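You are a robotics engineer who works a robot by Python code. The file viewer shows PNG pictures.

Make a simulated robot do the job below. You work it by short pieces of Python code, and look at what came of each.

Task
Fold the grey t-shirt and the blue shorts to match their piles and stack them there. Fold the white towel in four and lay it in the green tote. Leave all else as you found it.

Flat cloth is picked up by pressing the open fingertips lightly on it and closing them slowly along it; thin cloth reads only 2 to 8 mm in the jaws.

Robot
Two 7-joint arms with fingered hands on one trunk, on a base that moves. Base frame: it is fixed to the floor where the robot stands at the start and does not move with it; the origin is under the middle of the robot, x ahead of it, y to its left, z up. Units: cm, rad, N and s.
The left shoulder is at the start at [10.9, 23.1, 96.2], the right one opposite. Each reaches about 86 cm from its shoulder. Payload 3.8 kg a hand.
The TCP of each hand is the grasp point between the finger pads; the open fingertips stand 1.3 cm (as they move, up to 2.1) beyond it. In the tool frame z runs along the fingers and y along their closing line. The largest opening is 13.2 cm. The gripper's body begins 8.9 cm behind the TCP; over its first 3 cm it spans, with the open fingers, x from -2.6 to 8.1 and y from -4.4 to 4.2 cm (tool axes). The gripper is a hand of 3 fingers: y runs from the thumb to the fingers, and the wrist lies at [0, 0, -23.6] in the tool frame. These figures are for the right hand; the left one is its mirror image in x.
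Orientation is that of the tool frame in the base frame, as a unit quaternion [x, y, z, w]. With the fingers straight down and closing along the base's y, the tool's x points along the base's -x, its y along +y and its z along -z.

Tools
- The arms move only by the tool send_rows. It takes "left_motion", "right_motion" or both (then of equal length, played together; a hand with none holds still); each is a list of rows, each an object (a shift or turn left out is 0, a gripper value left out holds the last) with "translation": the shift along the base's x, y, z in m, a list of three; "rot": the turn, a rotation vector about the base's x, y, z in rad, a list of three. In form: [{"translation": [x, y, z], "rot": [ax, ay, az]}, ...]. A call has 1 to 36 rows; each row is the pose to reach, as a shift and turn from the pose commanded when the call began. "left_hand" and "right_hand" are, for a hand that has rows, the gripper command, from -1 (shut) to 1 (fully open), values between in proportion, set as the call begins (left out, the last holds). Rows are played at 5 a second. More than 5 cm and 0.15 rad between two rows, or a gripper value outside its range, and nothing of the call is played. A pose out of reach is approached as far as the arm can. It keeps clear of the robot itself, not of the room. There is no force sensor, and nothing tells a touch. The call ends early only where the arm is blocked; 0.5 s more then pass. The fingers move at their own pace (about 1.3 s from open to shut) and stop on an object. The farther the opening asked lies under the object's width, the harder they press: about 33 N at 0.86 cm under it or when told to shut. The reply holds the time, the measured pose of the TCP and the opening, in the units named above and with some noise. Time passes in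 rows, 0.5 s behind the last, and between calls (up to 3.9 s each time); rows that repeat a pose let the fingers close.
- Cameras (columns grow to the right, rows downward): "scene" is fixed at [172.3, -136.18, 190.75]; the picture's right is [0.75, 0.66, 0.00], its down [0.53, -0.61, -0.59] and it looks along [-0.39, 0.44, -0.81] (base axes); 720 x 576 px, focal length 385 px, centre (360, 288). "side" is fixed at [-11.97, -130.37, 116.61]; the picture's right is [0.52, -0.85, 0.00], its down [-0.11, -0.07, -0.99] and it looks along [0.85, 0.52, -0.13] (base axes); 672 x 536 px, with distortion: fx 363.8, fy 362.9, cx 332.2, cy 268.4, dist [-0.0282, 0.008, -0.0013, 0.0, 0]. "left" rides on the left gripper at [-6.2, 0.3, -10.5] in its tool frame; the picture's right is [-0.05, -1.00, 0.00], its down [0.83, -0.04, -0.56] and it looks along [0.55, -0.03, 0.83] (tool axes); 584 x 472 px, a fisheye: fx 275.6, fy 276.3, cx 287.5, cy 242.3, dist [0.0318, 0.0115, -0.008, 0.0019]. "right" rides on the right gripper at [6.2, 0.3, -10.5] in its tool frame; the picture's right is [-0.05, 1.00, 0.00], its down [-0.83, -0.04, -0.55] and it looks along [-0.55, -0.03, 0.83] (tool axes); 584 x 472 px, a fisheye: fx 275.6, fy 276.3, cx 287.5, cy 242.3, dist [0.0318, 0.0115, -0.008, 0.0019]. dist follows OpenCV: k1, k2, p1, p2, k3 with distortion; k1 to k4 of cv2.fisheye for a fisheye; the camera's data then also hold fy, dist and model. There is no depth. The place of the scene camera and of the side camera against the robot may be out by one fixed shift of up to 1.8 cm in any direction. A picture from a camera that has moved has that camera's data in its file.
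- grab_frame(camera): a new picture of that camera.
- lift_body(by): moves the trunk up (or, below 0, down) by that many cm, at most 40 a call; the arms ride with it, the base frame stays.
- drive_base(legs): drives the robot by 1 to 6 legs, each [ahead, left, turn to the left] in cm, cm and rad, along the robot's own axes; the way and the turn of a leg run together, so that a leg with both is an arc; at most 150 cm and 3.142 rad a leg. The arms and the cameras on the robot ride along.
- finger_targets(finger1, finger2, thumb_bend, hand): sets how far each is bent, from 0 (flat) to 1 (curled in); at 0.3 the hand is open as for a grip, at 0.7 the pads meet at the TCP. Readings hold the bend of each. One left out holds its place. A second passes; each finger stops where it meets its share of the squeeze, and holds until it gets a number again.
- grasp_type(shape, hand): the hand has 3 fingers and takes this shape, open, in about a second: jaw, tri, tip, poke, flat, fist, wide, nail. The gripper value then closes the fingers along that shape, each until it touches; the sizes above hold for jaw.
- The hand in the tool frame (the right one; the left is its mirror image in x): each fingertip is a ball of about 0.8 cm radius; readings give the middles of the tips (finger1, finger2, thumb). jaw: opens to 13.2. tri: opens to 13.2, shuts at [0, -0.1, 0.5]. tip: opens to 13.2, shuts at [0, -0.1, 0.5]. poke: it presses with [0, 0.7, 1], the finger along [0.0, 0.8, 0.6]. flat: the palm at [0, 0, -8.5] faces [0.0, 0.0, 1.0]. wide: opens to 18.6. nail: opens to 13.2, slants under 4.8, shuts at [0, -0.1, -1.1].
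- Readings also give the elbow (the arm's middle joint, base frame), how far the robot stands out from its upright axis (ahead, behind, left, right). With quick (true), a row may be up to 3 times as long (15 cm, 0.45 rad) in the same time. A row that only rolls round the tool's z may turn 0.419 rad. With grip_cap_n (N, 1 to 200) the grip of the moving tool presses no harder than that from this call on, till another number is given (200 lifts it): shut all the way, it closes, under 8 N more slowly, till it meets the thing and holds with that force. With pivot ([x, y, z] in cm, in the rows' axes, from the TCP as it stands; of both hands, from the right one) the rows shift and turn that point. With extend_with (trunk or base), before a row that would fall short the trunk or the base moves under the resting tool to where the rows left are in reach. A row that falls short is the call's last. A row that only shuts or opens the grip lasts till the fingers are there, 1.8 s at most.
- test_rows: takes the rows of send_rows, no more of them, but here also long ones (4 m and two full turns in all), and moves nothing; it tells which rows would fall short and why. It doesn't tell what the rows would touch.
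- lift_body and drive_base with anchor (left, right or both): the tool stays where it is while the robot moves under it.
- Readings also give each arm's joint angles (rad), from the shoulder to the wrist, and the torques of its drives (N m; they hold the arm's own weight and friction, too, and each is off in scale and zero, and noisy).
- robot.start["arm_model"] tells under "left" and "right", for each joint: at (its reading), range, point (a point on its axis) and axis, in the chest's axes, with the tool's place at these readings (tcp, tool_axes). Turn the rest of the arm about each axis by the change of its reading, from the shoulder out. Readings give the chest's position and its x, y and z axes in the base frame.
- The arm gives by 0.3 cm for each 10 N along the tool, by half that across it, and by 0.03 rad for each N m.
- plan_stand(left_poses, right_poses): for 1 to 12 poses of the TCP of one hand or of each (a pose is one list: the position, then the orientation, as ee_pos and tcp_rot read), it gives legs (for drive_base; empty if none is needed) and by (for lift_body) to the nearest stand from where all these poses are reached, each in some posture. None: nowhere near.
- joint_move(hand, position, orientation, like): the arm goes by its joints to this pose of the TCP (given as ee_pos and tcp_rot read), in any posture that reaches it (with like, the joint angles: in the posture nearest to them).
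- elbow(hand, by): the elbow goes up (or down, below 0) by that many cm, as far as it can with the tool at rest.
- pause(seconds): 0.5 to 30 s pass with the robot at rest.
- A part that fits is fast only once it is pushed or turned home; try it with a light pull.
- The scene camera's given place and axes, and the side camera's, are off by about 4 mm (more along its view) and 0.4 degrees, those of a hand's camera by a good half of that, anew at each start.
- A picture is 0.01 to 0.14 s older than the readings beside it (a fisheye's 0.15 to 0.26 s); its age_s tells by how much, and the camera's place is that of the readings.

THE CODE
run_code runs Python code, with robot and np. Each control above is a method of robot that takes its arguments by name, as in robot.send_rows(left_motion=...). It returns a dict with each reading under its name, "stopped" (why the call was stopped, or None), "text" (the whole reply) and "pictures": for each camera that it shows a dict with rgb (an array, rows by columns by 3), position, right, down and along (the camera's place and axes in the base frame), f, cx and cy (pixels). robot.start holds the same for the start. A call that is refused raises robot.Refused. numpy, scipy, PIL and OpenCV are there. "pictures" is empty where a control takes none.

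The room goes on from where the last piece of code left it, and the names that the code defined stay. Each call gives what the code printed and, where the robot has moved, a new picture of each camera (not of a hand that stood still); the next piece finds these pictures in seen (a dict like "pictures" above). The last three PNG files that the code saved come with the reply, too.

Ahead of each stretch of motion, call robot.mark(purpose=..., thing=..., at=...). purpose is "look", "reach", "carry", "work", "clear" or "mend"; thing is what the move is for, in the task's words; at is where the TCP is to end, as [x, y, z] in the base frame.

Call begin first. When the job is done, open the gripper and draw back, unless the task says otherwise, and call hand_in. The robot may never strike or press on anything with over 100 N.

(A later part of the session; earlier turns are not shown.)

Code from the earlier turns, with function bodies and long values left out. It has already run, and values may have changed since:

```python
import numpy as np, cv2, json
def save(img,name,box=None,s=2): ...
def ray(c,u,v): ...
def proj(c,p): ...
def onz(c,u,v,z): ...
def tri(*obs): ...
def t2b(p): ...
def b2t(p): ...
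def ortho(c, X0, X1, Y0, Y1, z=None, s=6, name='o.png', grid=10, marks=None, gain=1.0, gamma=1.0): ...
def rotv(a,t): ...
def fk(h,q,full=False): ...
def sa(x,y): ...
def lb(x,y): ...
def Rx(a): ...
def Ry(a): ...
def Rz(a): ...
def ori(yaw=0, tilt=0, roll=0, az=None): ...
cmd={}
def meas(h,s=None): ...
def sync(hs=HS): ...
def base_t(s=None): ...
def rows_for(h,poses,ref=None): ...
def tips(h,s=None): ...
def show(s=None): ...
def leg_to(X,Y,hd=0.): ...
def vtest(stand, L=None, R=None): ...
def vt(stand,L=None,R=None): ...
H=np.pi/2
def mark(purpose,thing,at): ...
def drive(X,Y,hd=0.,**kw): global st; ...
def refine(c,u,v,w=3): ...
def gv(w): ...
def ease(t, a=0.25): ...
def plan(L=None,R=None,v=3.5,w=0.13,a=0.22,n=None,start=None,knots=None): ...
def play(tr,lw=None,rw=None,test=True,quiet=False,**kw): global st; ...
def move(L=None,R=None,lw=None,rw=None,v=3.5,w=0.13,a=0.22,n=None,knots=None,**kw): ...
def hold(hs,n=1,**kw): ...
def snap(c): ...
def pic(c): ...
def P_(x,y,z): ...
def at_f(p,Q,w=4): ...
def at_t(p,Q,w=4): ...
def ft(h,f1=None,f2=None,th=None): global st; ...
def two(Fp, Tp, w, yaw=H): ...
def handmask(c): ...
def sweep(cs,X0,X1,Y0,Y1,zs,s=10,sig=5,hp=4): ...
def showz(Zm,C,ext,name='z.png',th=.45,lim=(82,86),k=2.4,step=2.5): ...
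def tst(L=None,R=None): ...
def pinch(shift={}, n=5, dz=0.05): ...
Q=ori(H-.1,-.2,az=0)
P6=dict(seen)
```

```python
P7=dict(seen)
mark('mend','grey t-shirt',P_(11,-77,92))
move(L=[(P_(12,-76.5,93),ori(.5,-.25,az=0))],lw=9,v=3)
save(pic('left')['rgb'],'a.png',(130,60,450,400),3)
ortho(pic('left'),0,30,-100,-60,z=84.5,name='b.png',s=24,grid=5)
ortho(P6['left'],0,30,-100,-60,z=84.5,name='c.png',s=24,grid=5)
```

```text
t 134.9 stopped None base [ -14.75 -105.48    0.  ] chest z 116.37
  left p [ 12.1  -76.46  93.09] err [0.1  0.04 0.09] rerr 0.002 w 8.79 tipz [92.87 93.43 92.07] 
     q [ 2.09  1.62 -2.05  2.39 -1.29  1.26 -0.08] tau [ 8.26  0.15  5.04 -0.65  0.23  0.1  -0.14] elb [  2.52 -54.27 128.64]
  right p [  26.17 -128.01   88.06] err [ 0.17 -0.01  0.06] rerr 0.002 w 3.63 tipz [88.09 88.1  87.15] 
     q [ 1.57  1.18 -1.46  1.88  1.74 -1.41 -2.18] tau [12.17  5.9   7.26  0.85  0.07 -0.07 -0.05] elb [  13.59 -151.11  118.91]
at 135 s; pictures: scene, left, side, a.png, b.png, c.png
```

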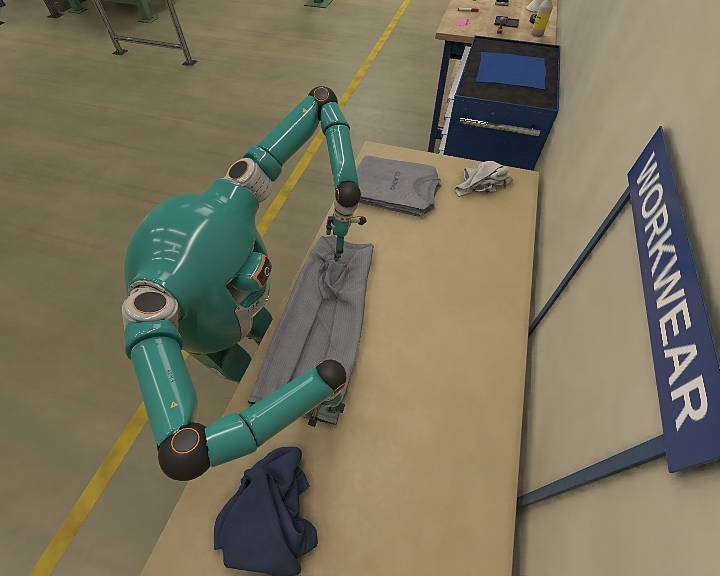

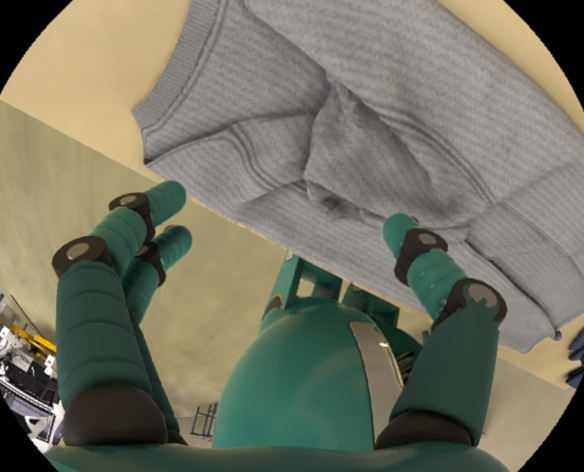

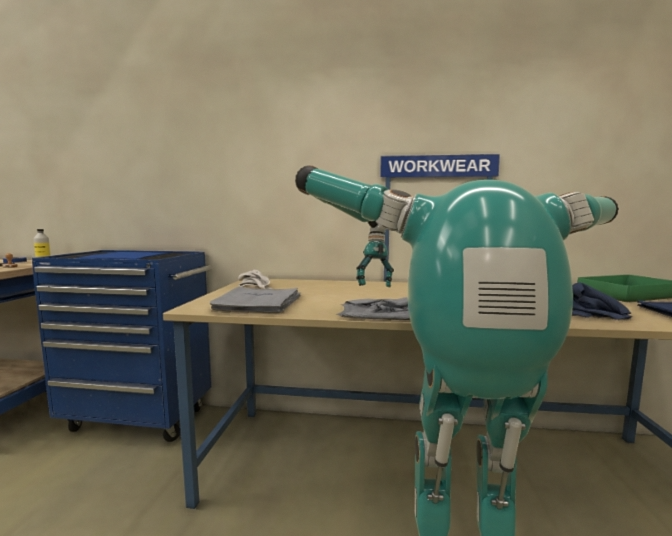

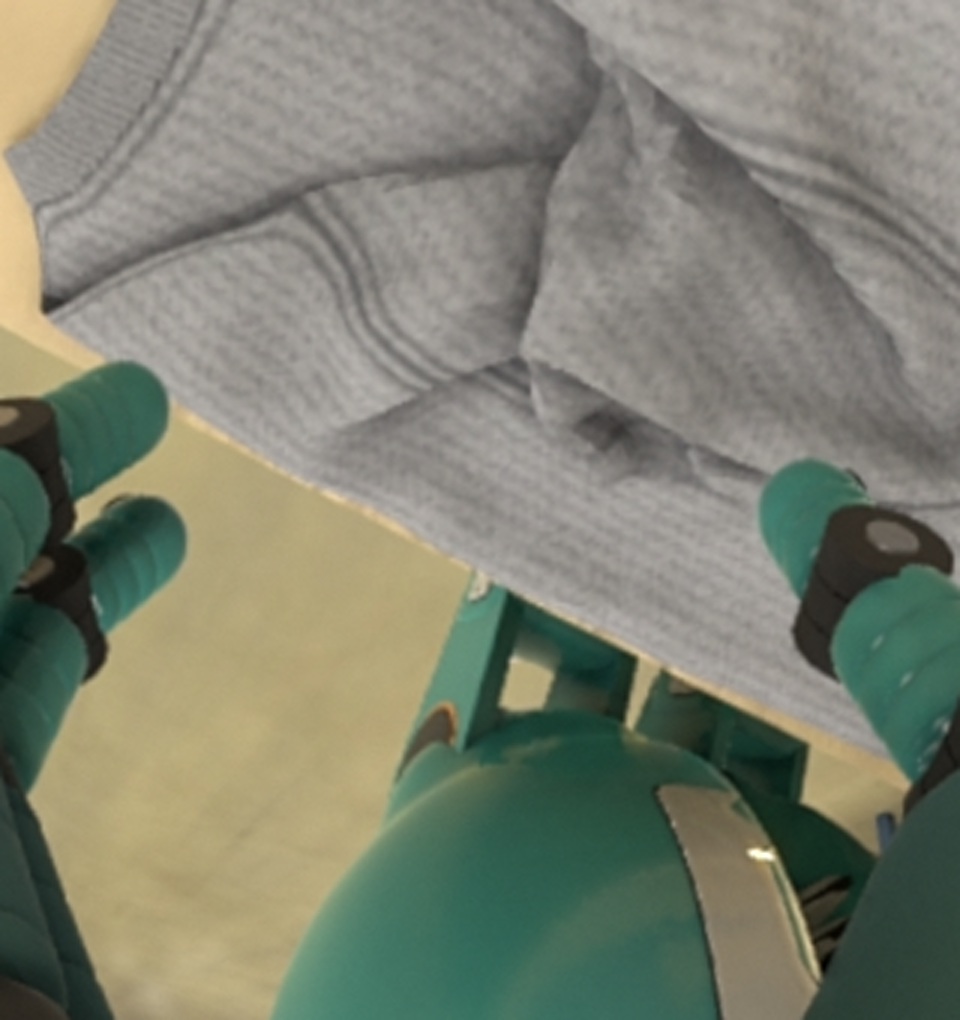

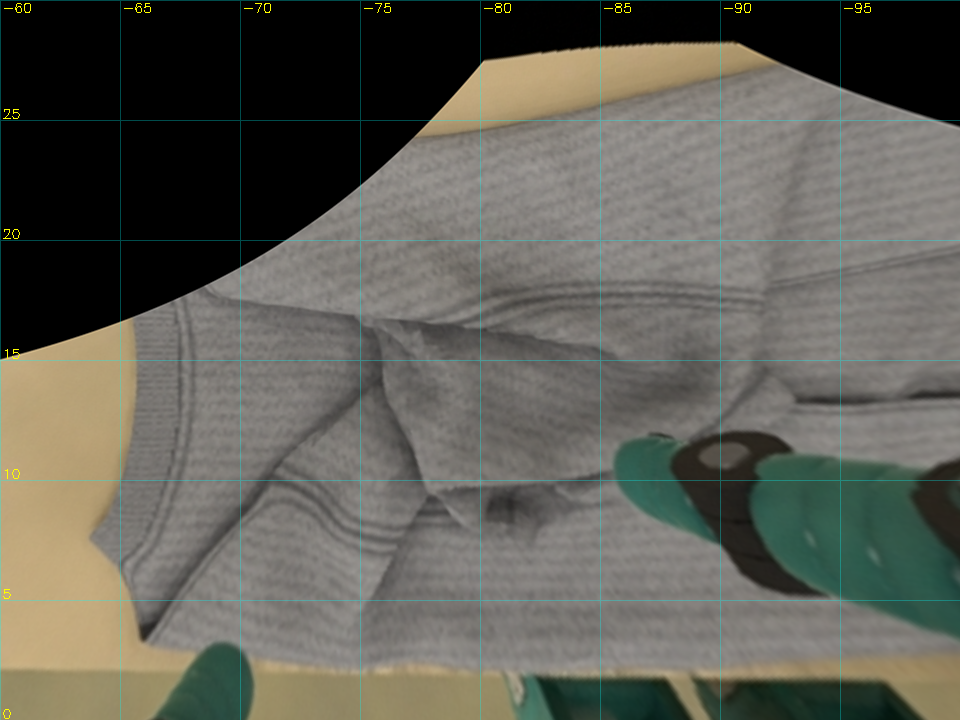

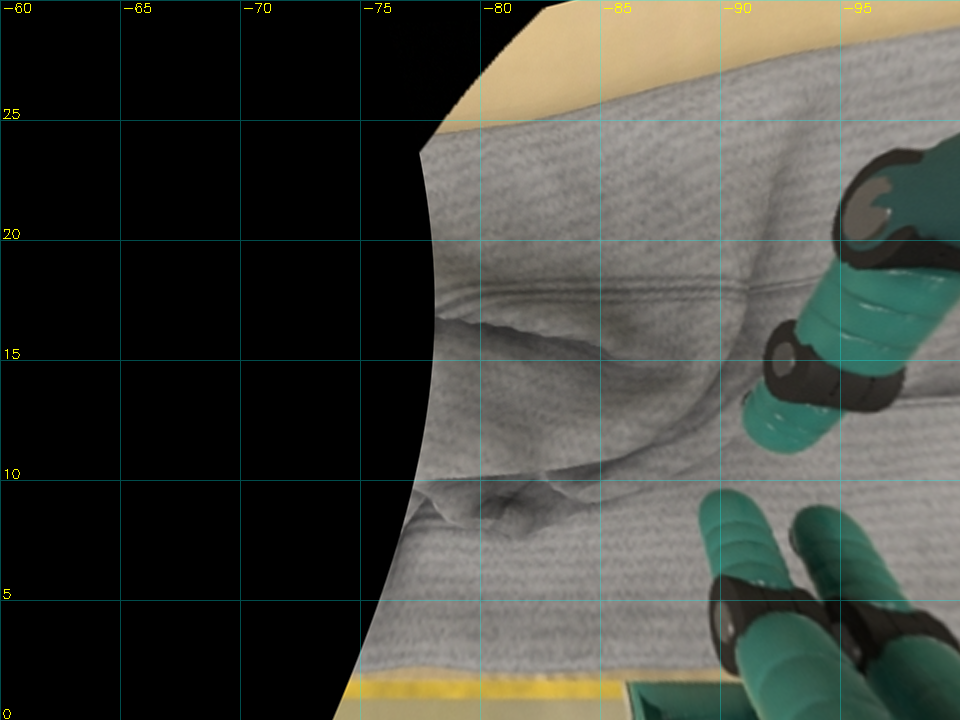

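```python
Q=ori(0,-.3,az=0)
pp=P_(8.9,-80.7,84.75)
move(L=[(pp+P_(1,0,3.5),Q),(pp,Q)],lw=5,v=2,knots=[5,3])
print(tips('left'))
save(pic('left')['rgb'],'a.png',(150,110,450,360),3)
pinch({'left':[0,0,0]},n=6,dz=0)
save(pic('left')['rgb'],'b.png',(150,110,450,360),3)
```

```text
t 137.4 stopped None base [ -14.75 -105.48    0.  ] chest z 116.34
  left p [  8.94 -80.61  84.81] err [0.04 0.09 0.06] rerr 0.002 w 4.92 tipz [83.98 84.68 84.45] 
     q [ 1.89  1.36 -2.12  2.4  -1.49  1.01 -0.34] tau [ 9.53  2.52  3.89  0.79  0.15  0.1  -0.12] elb [  9.74 -57.88 125.59]
  right p [  26.17 -128.01   88.07] err [ 0.17 -0.01  0.07] rerr 0.002 w 3.63 tipz [88.1  88.11 87.16] 
     q [ 1.57  1.18 -1.46  1.88  1.74 -1.41 -2.18] tau [11.89  5.11  7.29  1.4   0.01 -0.09 -0.02] elb [  13.59 -151.11  118.91]
[[  9.9  -77.29  83.98]
 [  7.62 -77.41  84.68]
 [  8.82 -84.03  84.45]]
[0.32]
t 140.0 stopped None base [ -14.75 -105.48    0.  ] chest z 116.34
  left p [  8.94 -80.61  84.82] err [0.04 0.09 0.07] rerr 0.002 w 0.0 tipz [83.71 84.71 84.36] 
     q [ 1.89  1.36 -2.12  2.4  -1.49  1.01 -0.34] tau [ 9.6   2.47  4.05  0.69  0.17  0.05 -0.12] elb [  9.74 -57.88 125.59]
  right p [  26.16 -128.     88.06] err [ 0.16 -0.    0.06] rerr 0.002 w 3.63 tipz [88.09 88.1  87.15] 
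     q [ 1.57  1.18 -1.46  1.88  1.74 -1.41 -2.18] tau [12.22  5.21  7.45  1.47  0.02 -0.11 -0.04] elb [  13.59 -151.11  118.91]
at 140 s; pictures: scene, left, side, a.png, b.png
```

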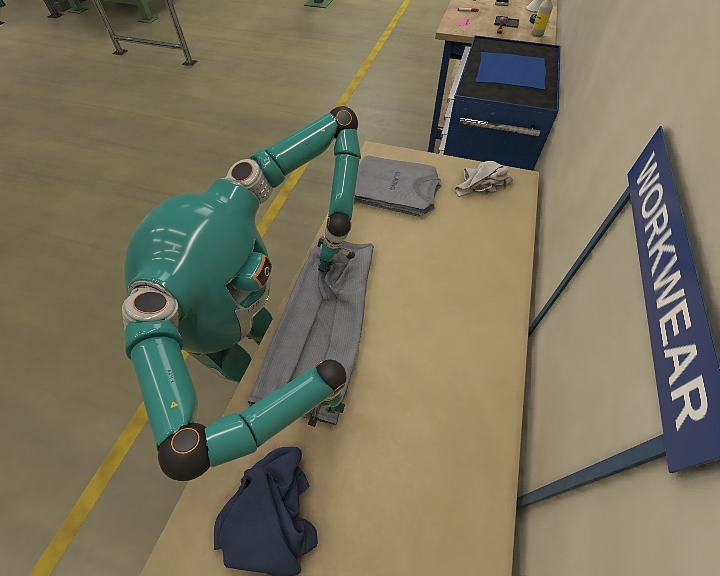

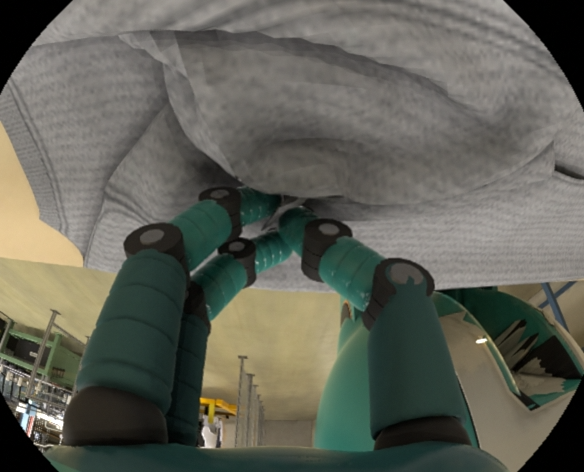

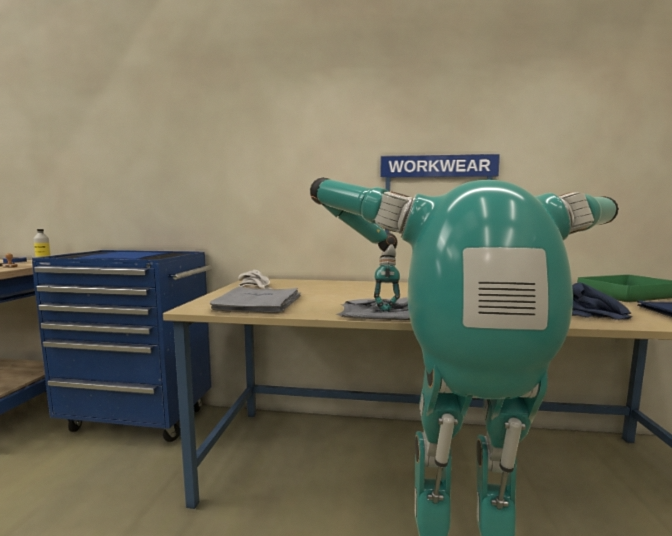

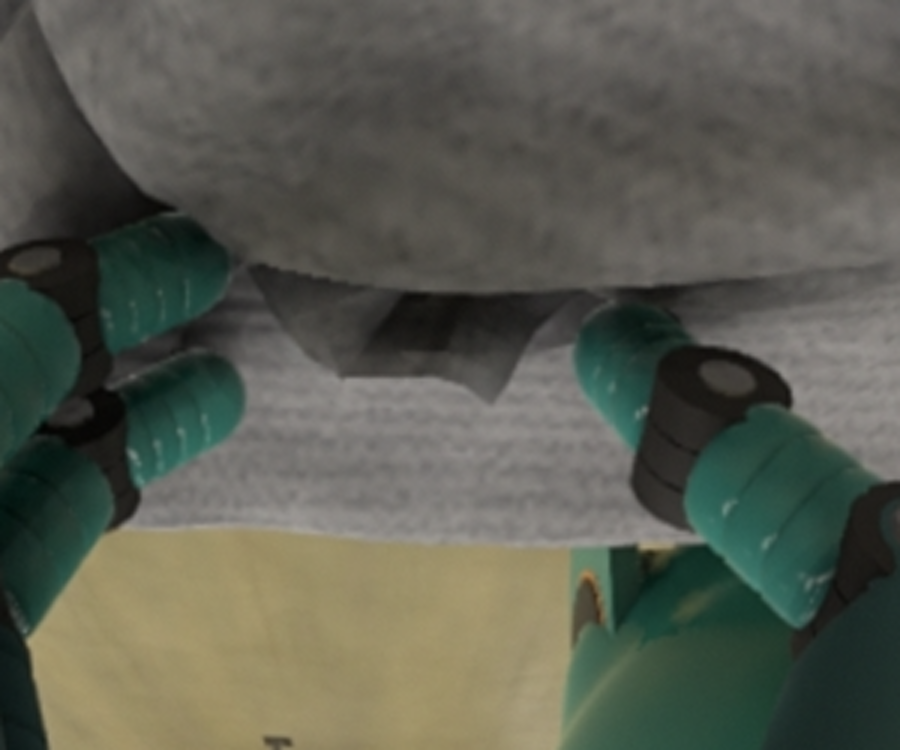

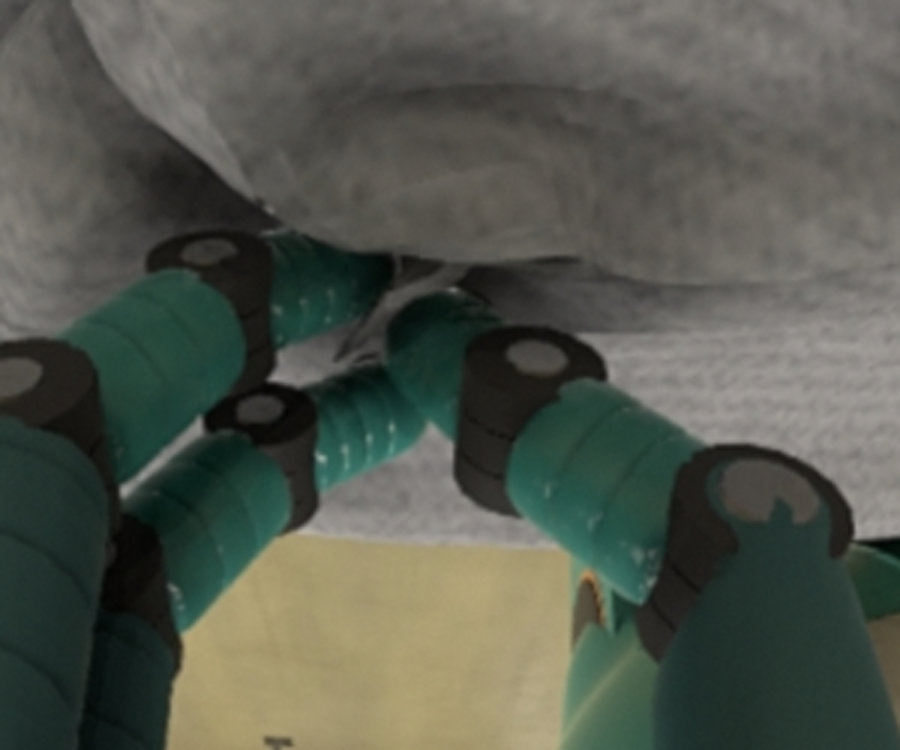

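```python
mark('mend','grey t-shirt',P_(34,-80,101))
move(L=[(P_(9.5,-80.5,89),ori(0,-.25,az=0)),(P_(14,-80,95),ori(0,-.05,az=0))],v=2)
```

```text
t 142.3 stopped None base [ -14.75 -105.48    0.  ] chest z 116.32
  left p [ 14.11 -79.93  95.1 ] err [0.11 0.07 0.1 ] rerr 0.002 w 0.0 tipz [94.33 94.71 94.86] 
     q [ 2.31  1.57 -2.17  2.49 -1.41  1.13 -0.37] tau [ 8.47 -1.07  4.67 -0.81 -0.08  0.05 -0.09] elb [  3.54 -55.65 131.56]
  right p [  26.17 -128.01   88.08] err [ 0.17 -0.01  0.08] rerr 0.002 w 3.63 tipz [88.11 88.12 87.17] 
     q [ 1.58  1.18 -1.47  1.88  1.74 -1.41 -2.18] tau [12.05  5.43  7.65  1.28 -0.04 -0.1  -0.09] elb [  13.8  -151.14  119.11]
at 142 s; pictures: scene, left, side
```

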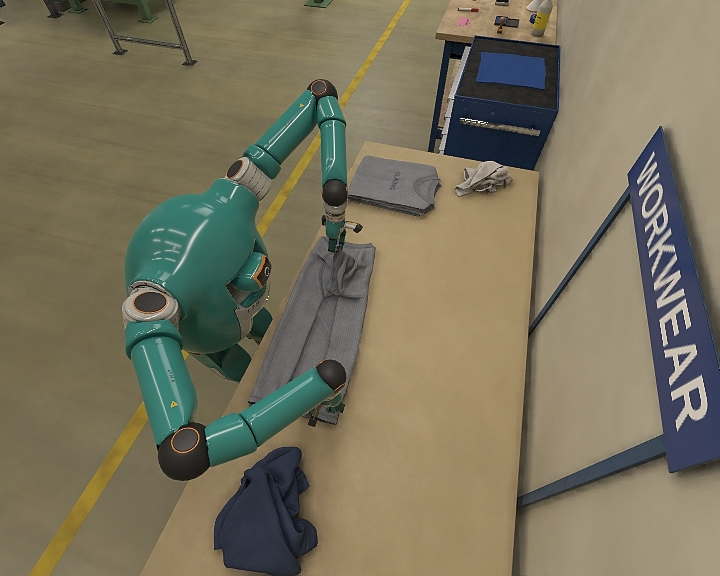

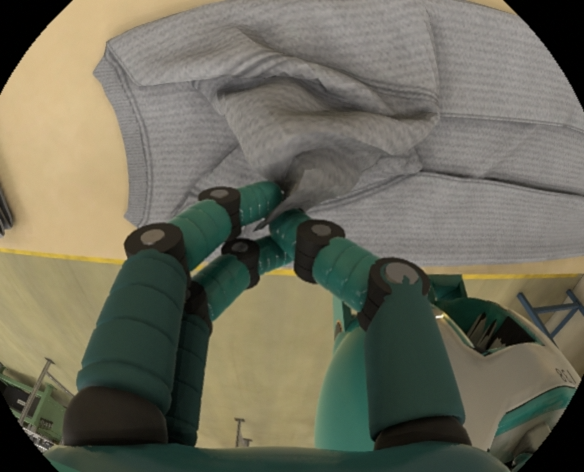

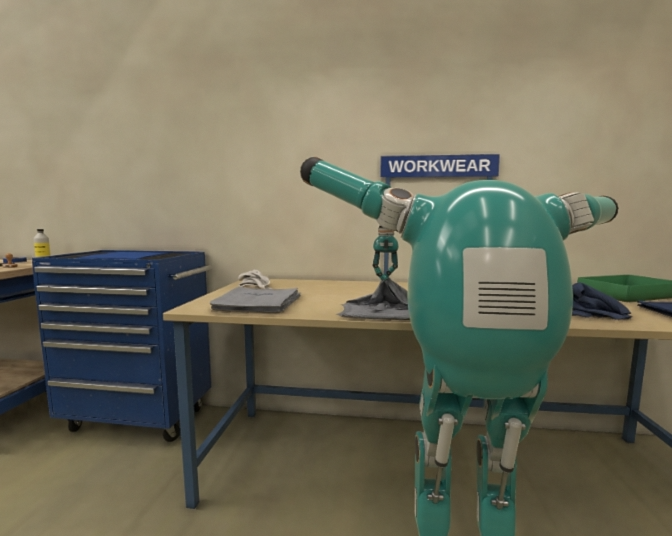

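```python
move(L=[(P_(22,-80,102),ori(0,0,az=0)),(P_(30,-80,104),ori(0,0,az=0)),(P_(38,-80,101.8),ori(0,0,az=0))],v=2.5)
ortho(pic('scene'),-5,50,-140,-50,z=82.9,name='a.png',s=12,grid=5)
ortho(pic('left'),-5,40,-110,-55,z=83.3,name='b.png',s=18,grid=5)
```

```text
t 150.0 stopped None base [ -14.75 -105.48    0.  ] chest z 116.3
  left p [ 37.84 -79.92 101.87] err [-0.16  0.08  0.07] rerr 0.006 w 0.0 tipz [101.17 101.41 101.53] 
     q [ 2.2   1.16 -1.99  1.55 -1.08  1.29 -0.92] tau [14.46  1.32  6.3  -3.26 -0.08  0.03 -0.15] elb [ 13.25 -63.98 132.26]
  right p [  26.17 -128.01   88.12] err [ 0.17 -0.01  0.12] rerr 0.002 w 3.63 tipz [88.15 88.16 87.21] 
     q [ 1.58  1.18 -1.46  1.89  1.75 -1.41 -2.18] tau [11.63  5.62  7.31  1.02 -0.03 -0.07 -0.11] elb [  13.61 -151.25  119.33]
at 150 s; pictures: scene, left, side, a.png, b.png
```

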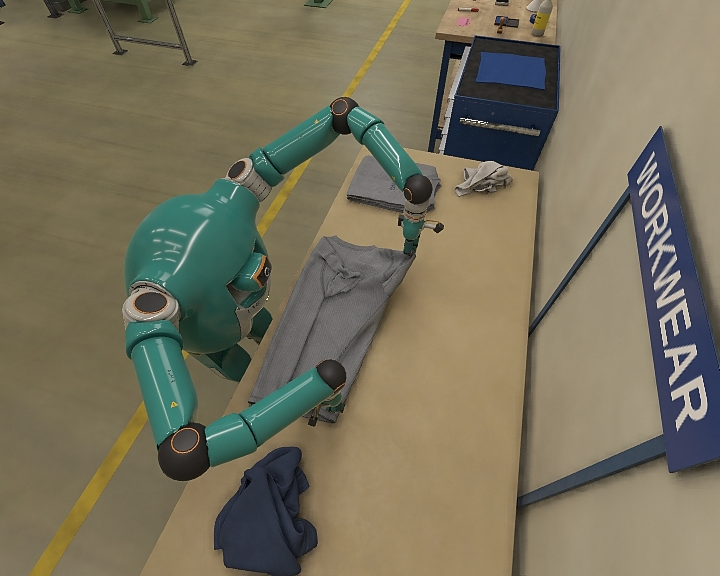

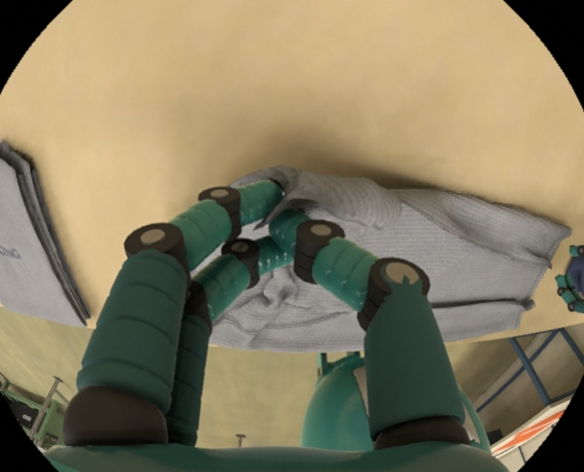

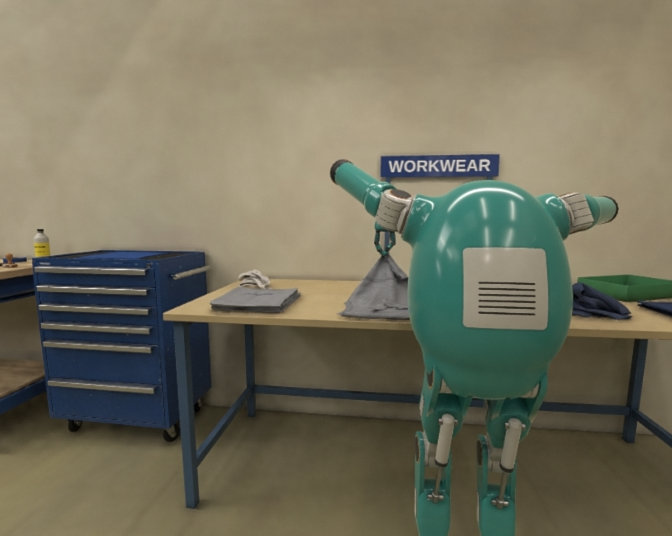

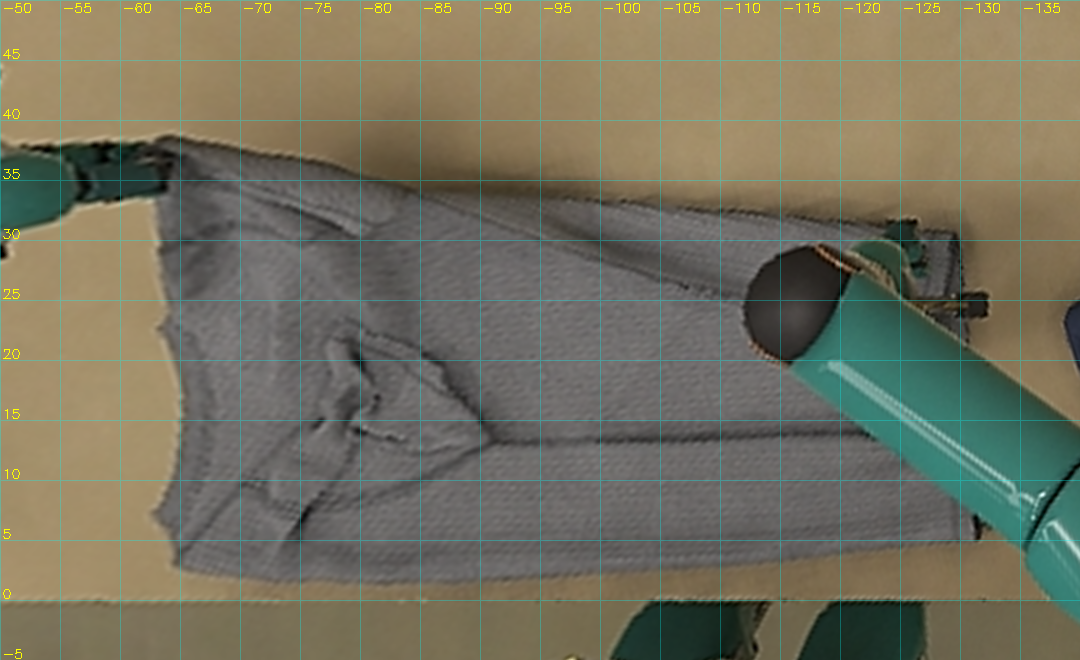

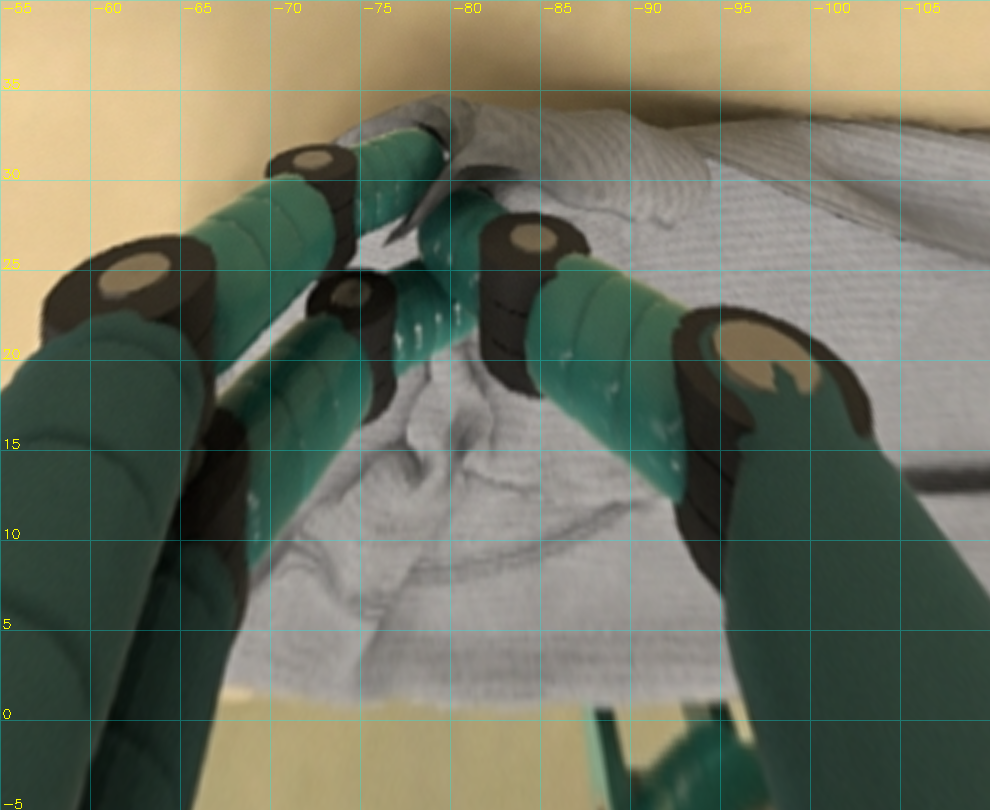

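```python
P8=dict(seen)
save(seen['scene']['rgb'],'a.png',(305,235,385,310),12)
save(seen['left']['rgb'],'b.png',(200,240,380,370),6)
save(seen['side']['rgb'],'c.png',(325,270,415,330),10)
print(b2t(tri((seen['left'],290,290),(seen['scene'],350,276))[0]))
```

```text
[ 19.1  -81.48  85.58]
at 150 s; pictures: a.png, b.png, c.png
```

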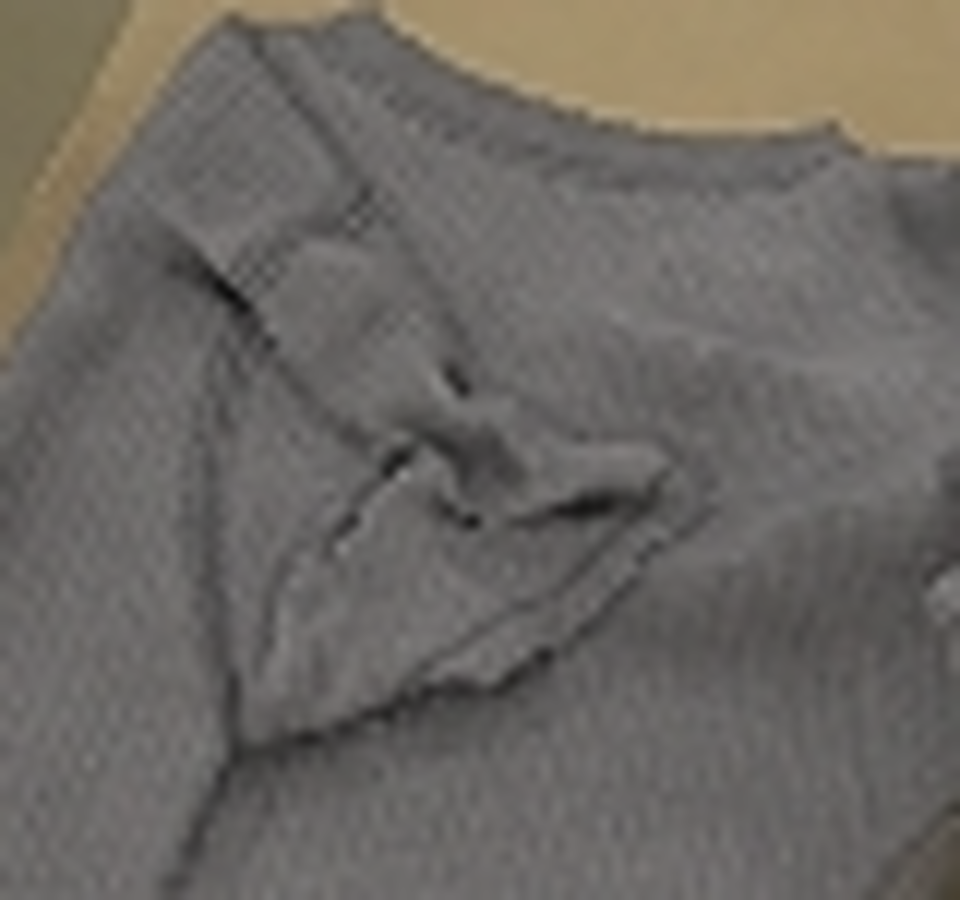

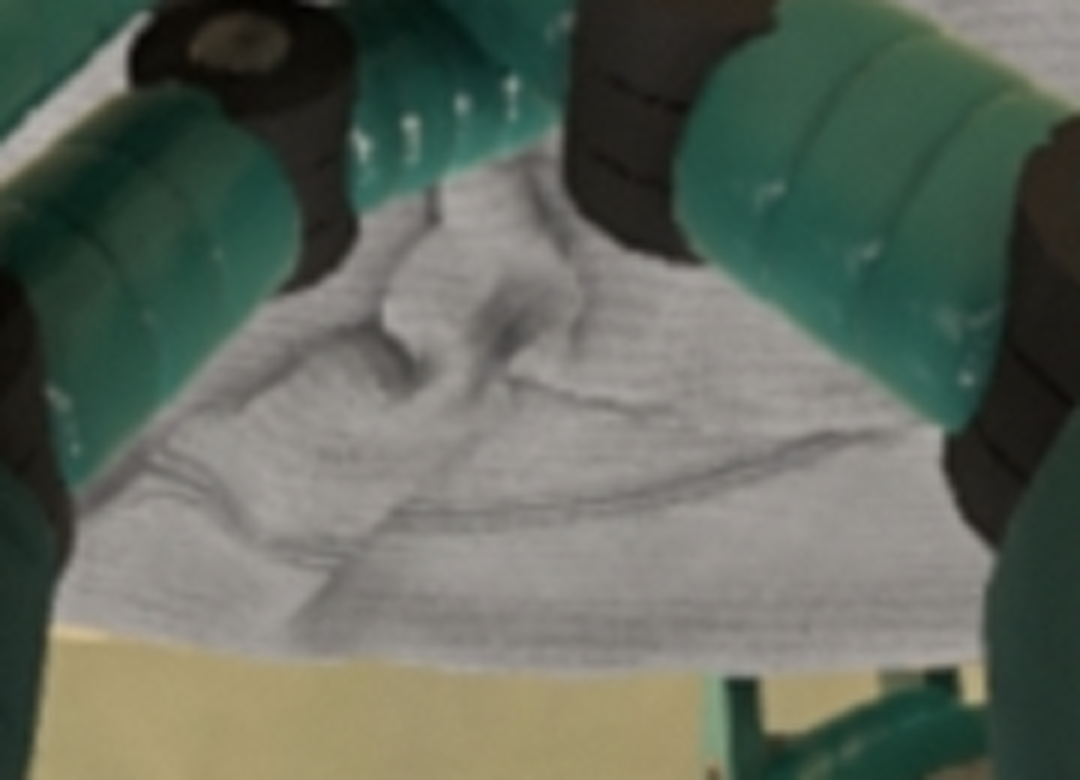

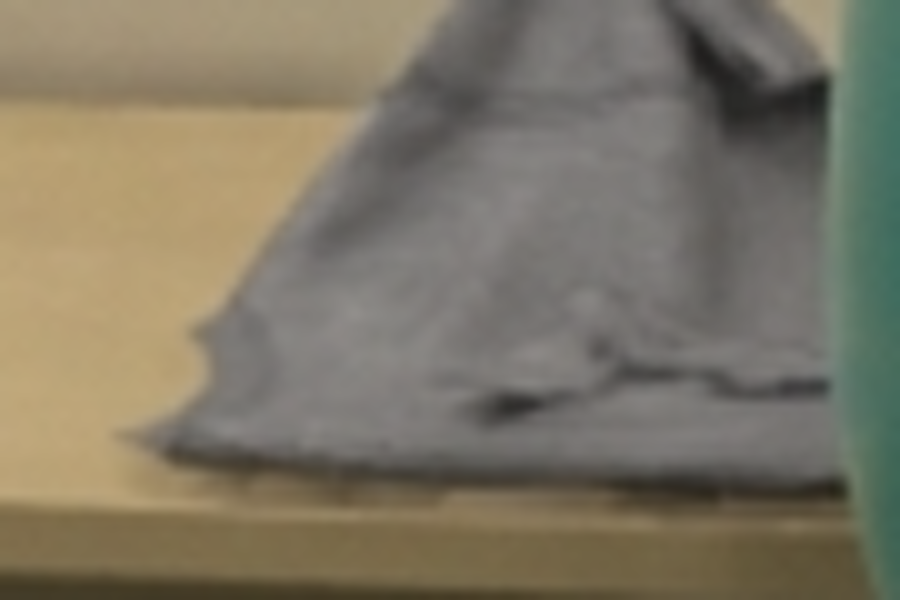

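```python
Q=ori(0.15,.35,az=0.2)
pp=P_(20.4,-80.2,84.8)
mark('mend','grey t-shirt',pp)
move(R=[(P_(21,-105,93),ori(.8,.2,az=.3)),(pp+P_(-1,-.5,4.5),Q)],rw=4.5,v=3.5)
print(tips('right'))
ortho(pic('right'),5,35,-95,-65,z=84.3,name='b.png',s=28,grid=5)
```

```text
t 154.1 stopped None base [ -14.75 -105.48    0.  ] chest z 116.39
  left p [ 37.82 -79.91 101.84] err [-0.18  0.09  0.04] rerr 0.006 w 0.0 tipz [101.14 101.38 101.5 ] 
     q [ 2.2   1.16 -1.99  1.55 -1.08  1.29 -0.92] tau [15.3   2.36  6.25 -2.84 -0.08 -0.05 -0.1 ] elb [ 13.38 -64.35 132.23]
  right p [ 19.38 -80.7   89.43] err [-0.02 -0.    0.13] rerr 0.008 w 4.61 tipz [88.59 89.41 88.99] 
     q [ 1.92 -0.12 -1.44  1.36  1.24 -1.43  0.18] tau [10.83  5.43  7.49  1.75 -0.56  0.09 -0.06] elb [  16.76 -111.23  116.66]
[[ 17.98 -77.79  88.59]
 [ 20.17 -77.43  89.41]
 [ 19.97 -83.81  88.99]]
at 154 s; pictures: scene, right, side, b.png
```

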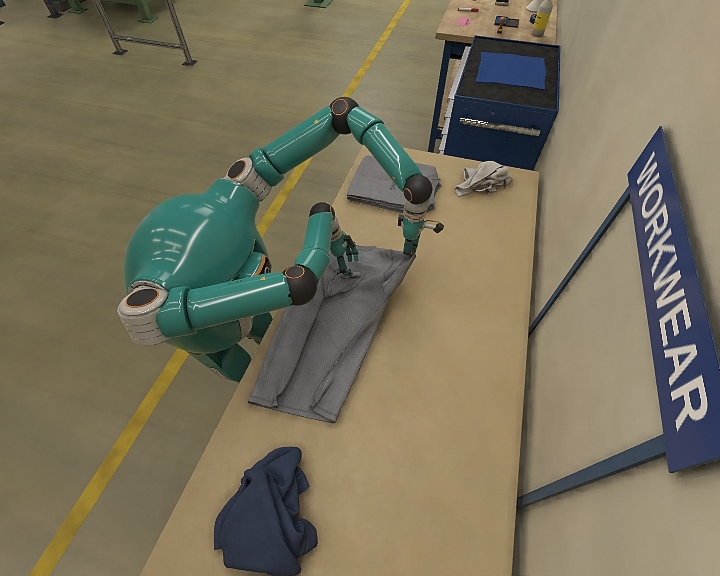

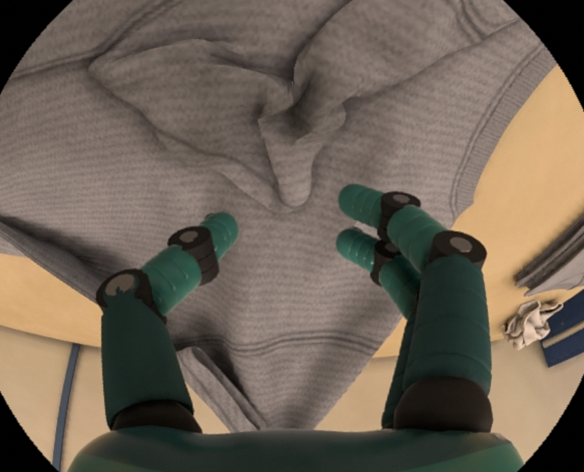

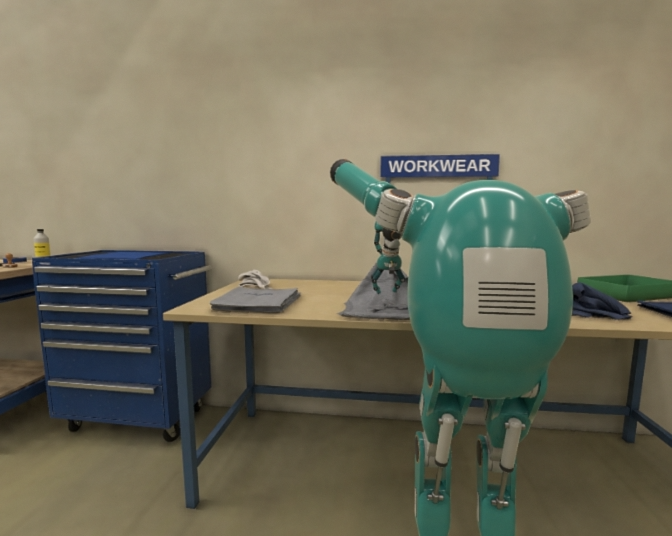

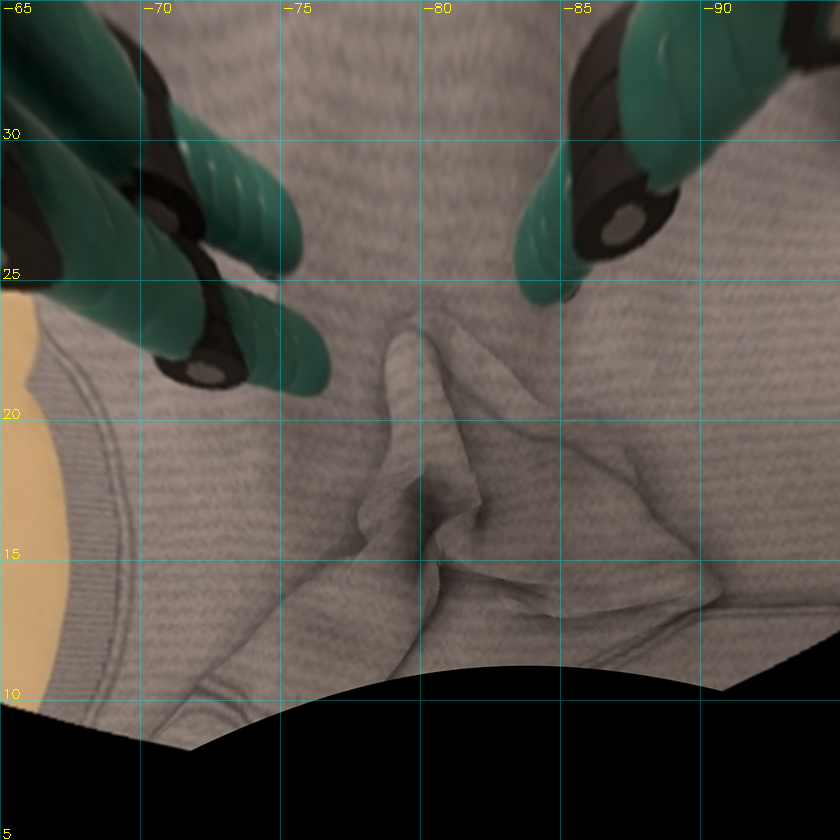

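```python
Rc=seen['right']
for a,b in [((294,202),(305+662/12,235+462/12)),((260,120),(305+470/12,235+520/12)),((346,113),(305+478/12,235+400/12)),((90,68),(305+238/12,235+752/12))]:
    p,e=tri((Rc,*a),(P8['scene'],*b)); print(b2t(p),np.array(e))
```

```text
[ 22.24 -79.56  85.04] [0.18 0.18]
[ 17.32 -82.08  83.77] [0.03 0.03]
[ 16.21 -77.83  84.02] [0.15 0.15]
[ 13.86 -91.41  83.34] [0.29 0.29]
at 154 s; pictures: none, as the robot has not moved
```

```python
pp=P_(20.9,-79.7,84.95)
move(R=[(pp,Q)],rw=3.5,v=1.6,quiet=True)
pinch({'right':[0,0,0]},n=4,dz=0)
save(pic('right')['rgb'],'a.png',(120,30,450,330),3)
move(R=[(pp+P_(1,.8,2),Q),(pp+P_(3.8,2.2,2.2),ori(-.2,.35,az=.2))],v=1.2)
ortho(pic('scene'),-5,50,-140,-50,z=82.9,name='b.png',s=12,grid=5)
```

```text
[0.0]
t 158.1 stopped None base [ -14.75 -105.48    0.  ] chest z 116.39
  left p [ 37.83 -79.93 101.85] err [-0.17  0.07  0.05] rerr 0.006 w 0.0 tipz [101.15 101.39 101.51] 
     q [ 2.2   1.16 -1.99  1.55 -1.08  1.29 -0.92] tau [14.92  1.96  5.76 -2.86 -0.09  0.   -0.12] elb [ 13.38 -64.35 132.23]
  right p [ 20.88 -79.84  84.99] err [-0.02 -0.14  0.04] rerr 0.007 w 0.0 tipz [83.83 84.83 84.53] 
     q [ 1.85 -0.18 -1.5   1.23  1.19 -1.36  0.12] tau [11.23  4.39  7.08  1.27 -0.43 -0.03 -0.1 ] elb [  16.12 -110.2   114.01]
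t 159.7 stopped None base [ -14.75 -105.48    0.  ] chest z 116.39
  left p [ 37.82 -79.92 101.86] err [-0.18  0.08  0.06] rerr 0.006 w 0.0 tipz [101.16 101.4  101.52] 
     q [ 2.2   1.16 -1.99  1.55 -1.08  1.29 -0.92] tau [14.86  1.89  5.93 -3.14 -0.07 -0.02 -0.12] elb [ 13.38 -64.35 132.23]
  right p [ 24.71 -77.55  87.25] err [ 0.01 -0.05  0.1 ] rerr 0.004 w 0.0 tipz [86.19 87.12 86.75] 
     q [ 1.86 -0.24 -1.41  0.99  1.19 -1.37  0.29] tau [12.4   5.59  6.17  1.19 -0.6   0.16 -0.06] elb [  14.83 -108.67  113.98]
at 160 s; pictures: scene, right, side, a.png, b.png
```

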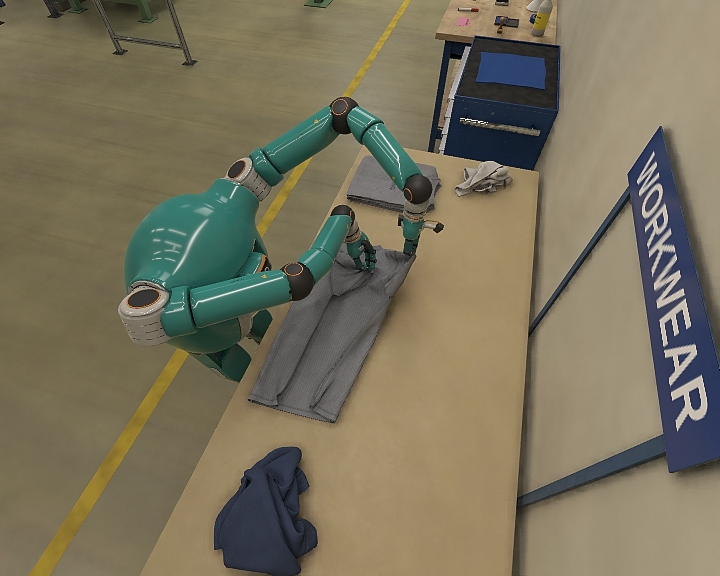

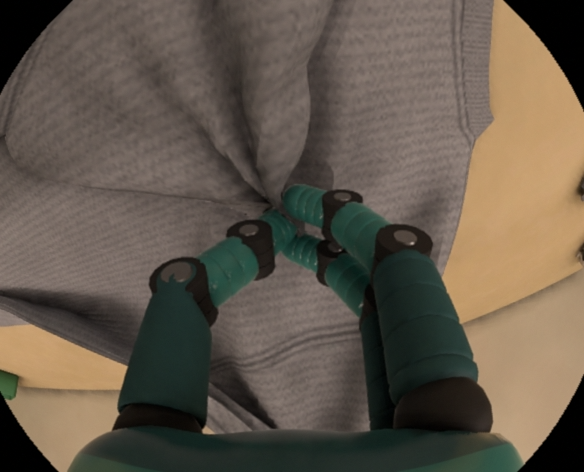

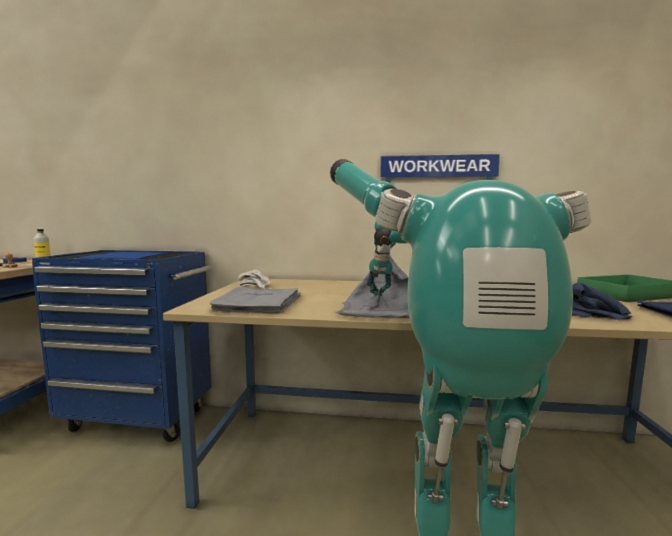

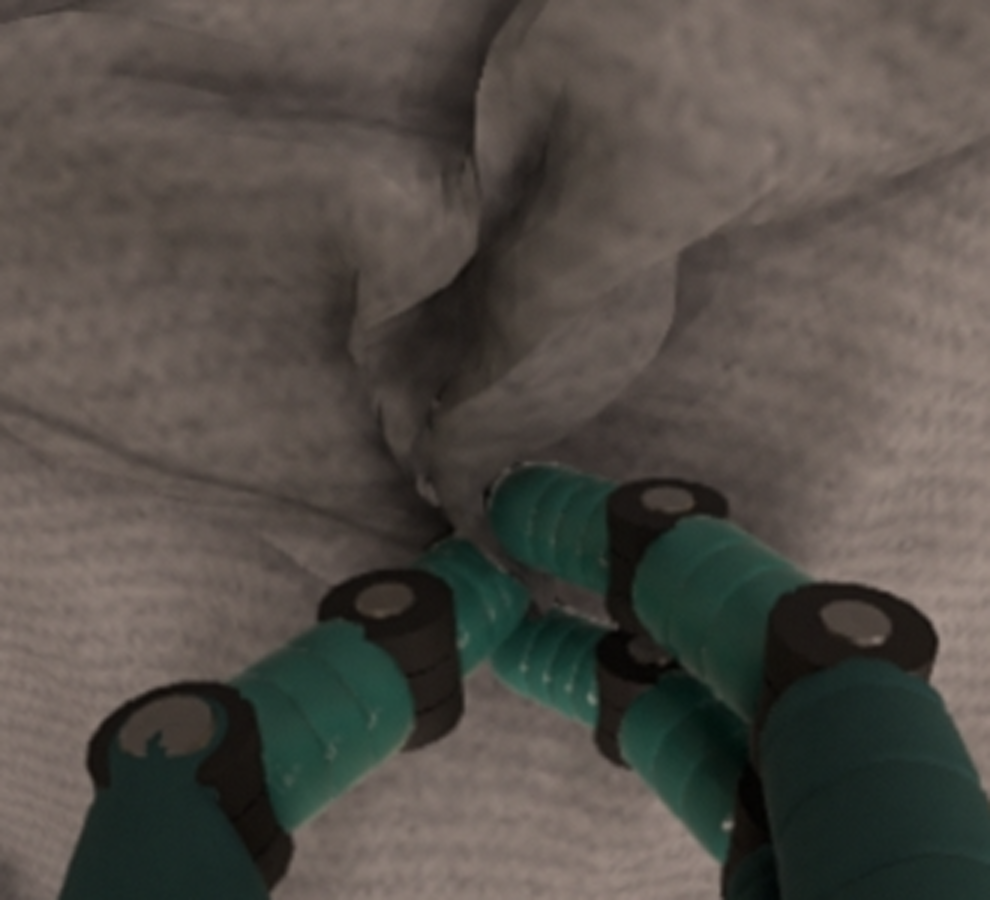

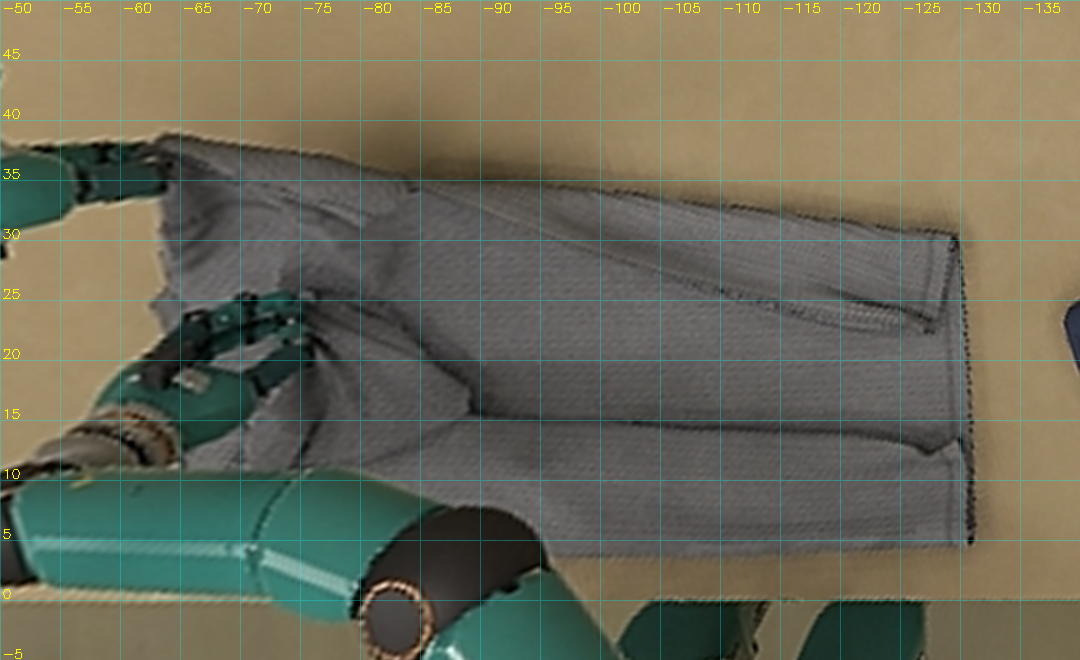

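```python
mark('clear','grey t-shirt',P_(14,-118,93))
c0=cmd['right']
move(R=[(c0[0]+P_(-.2,0,-1.0),c0[1])],rw=3.5,n=2,a=.01,quiet=True)
move(R=[(c0[0]+P_(-1.5,-1,4.5),c0[1]),(P_(18,-100,94),ori(0,.1,az=0)),(P_(16,-124,93),ori(0,0))],v=4)
ortho(pic('scene'),-5,50,-140,-50,z=82.9,name='b.png',s=12,grid=5)
```

```text
t 164.9 stopped None base [ -14.75 -105.48    0.  ] chest z 116.44
  left p [ 37.83 -79.91 101.84] err [-0.17  0.09  0.04] rerr 0.006 w 0.0 tipz [101.14 101.38 101.5 ] 
     q [ 2.19  1.16 -1.99  1.55 -1.08  1.29 -0.92] tau [15.01  1.54  5.95 -3.17 -0.08  0.01 -0.08] elb [ 13.38 -64.35 132.23]
  right p [  16.12 -124.01   92.96] err [ 0.12 -0.01 -0.04] rerr 0.005 w 3.51 tipz [92.41 92.41 92.59] 
     q [ 1.48  1.26 -1.19  2.45  1.57 -1.49 -0.07] tau [ 9.55  4.72  6.45  1.14 -0.12 -0.11 -0.03] elb [  11.24 -153.58  118.97]
at 165 s; pictures: scene, right, side, b.png
```

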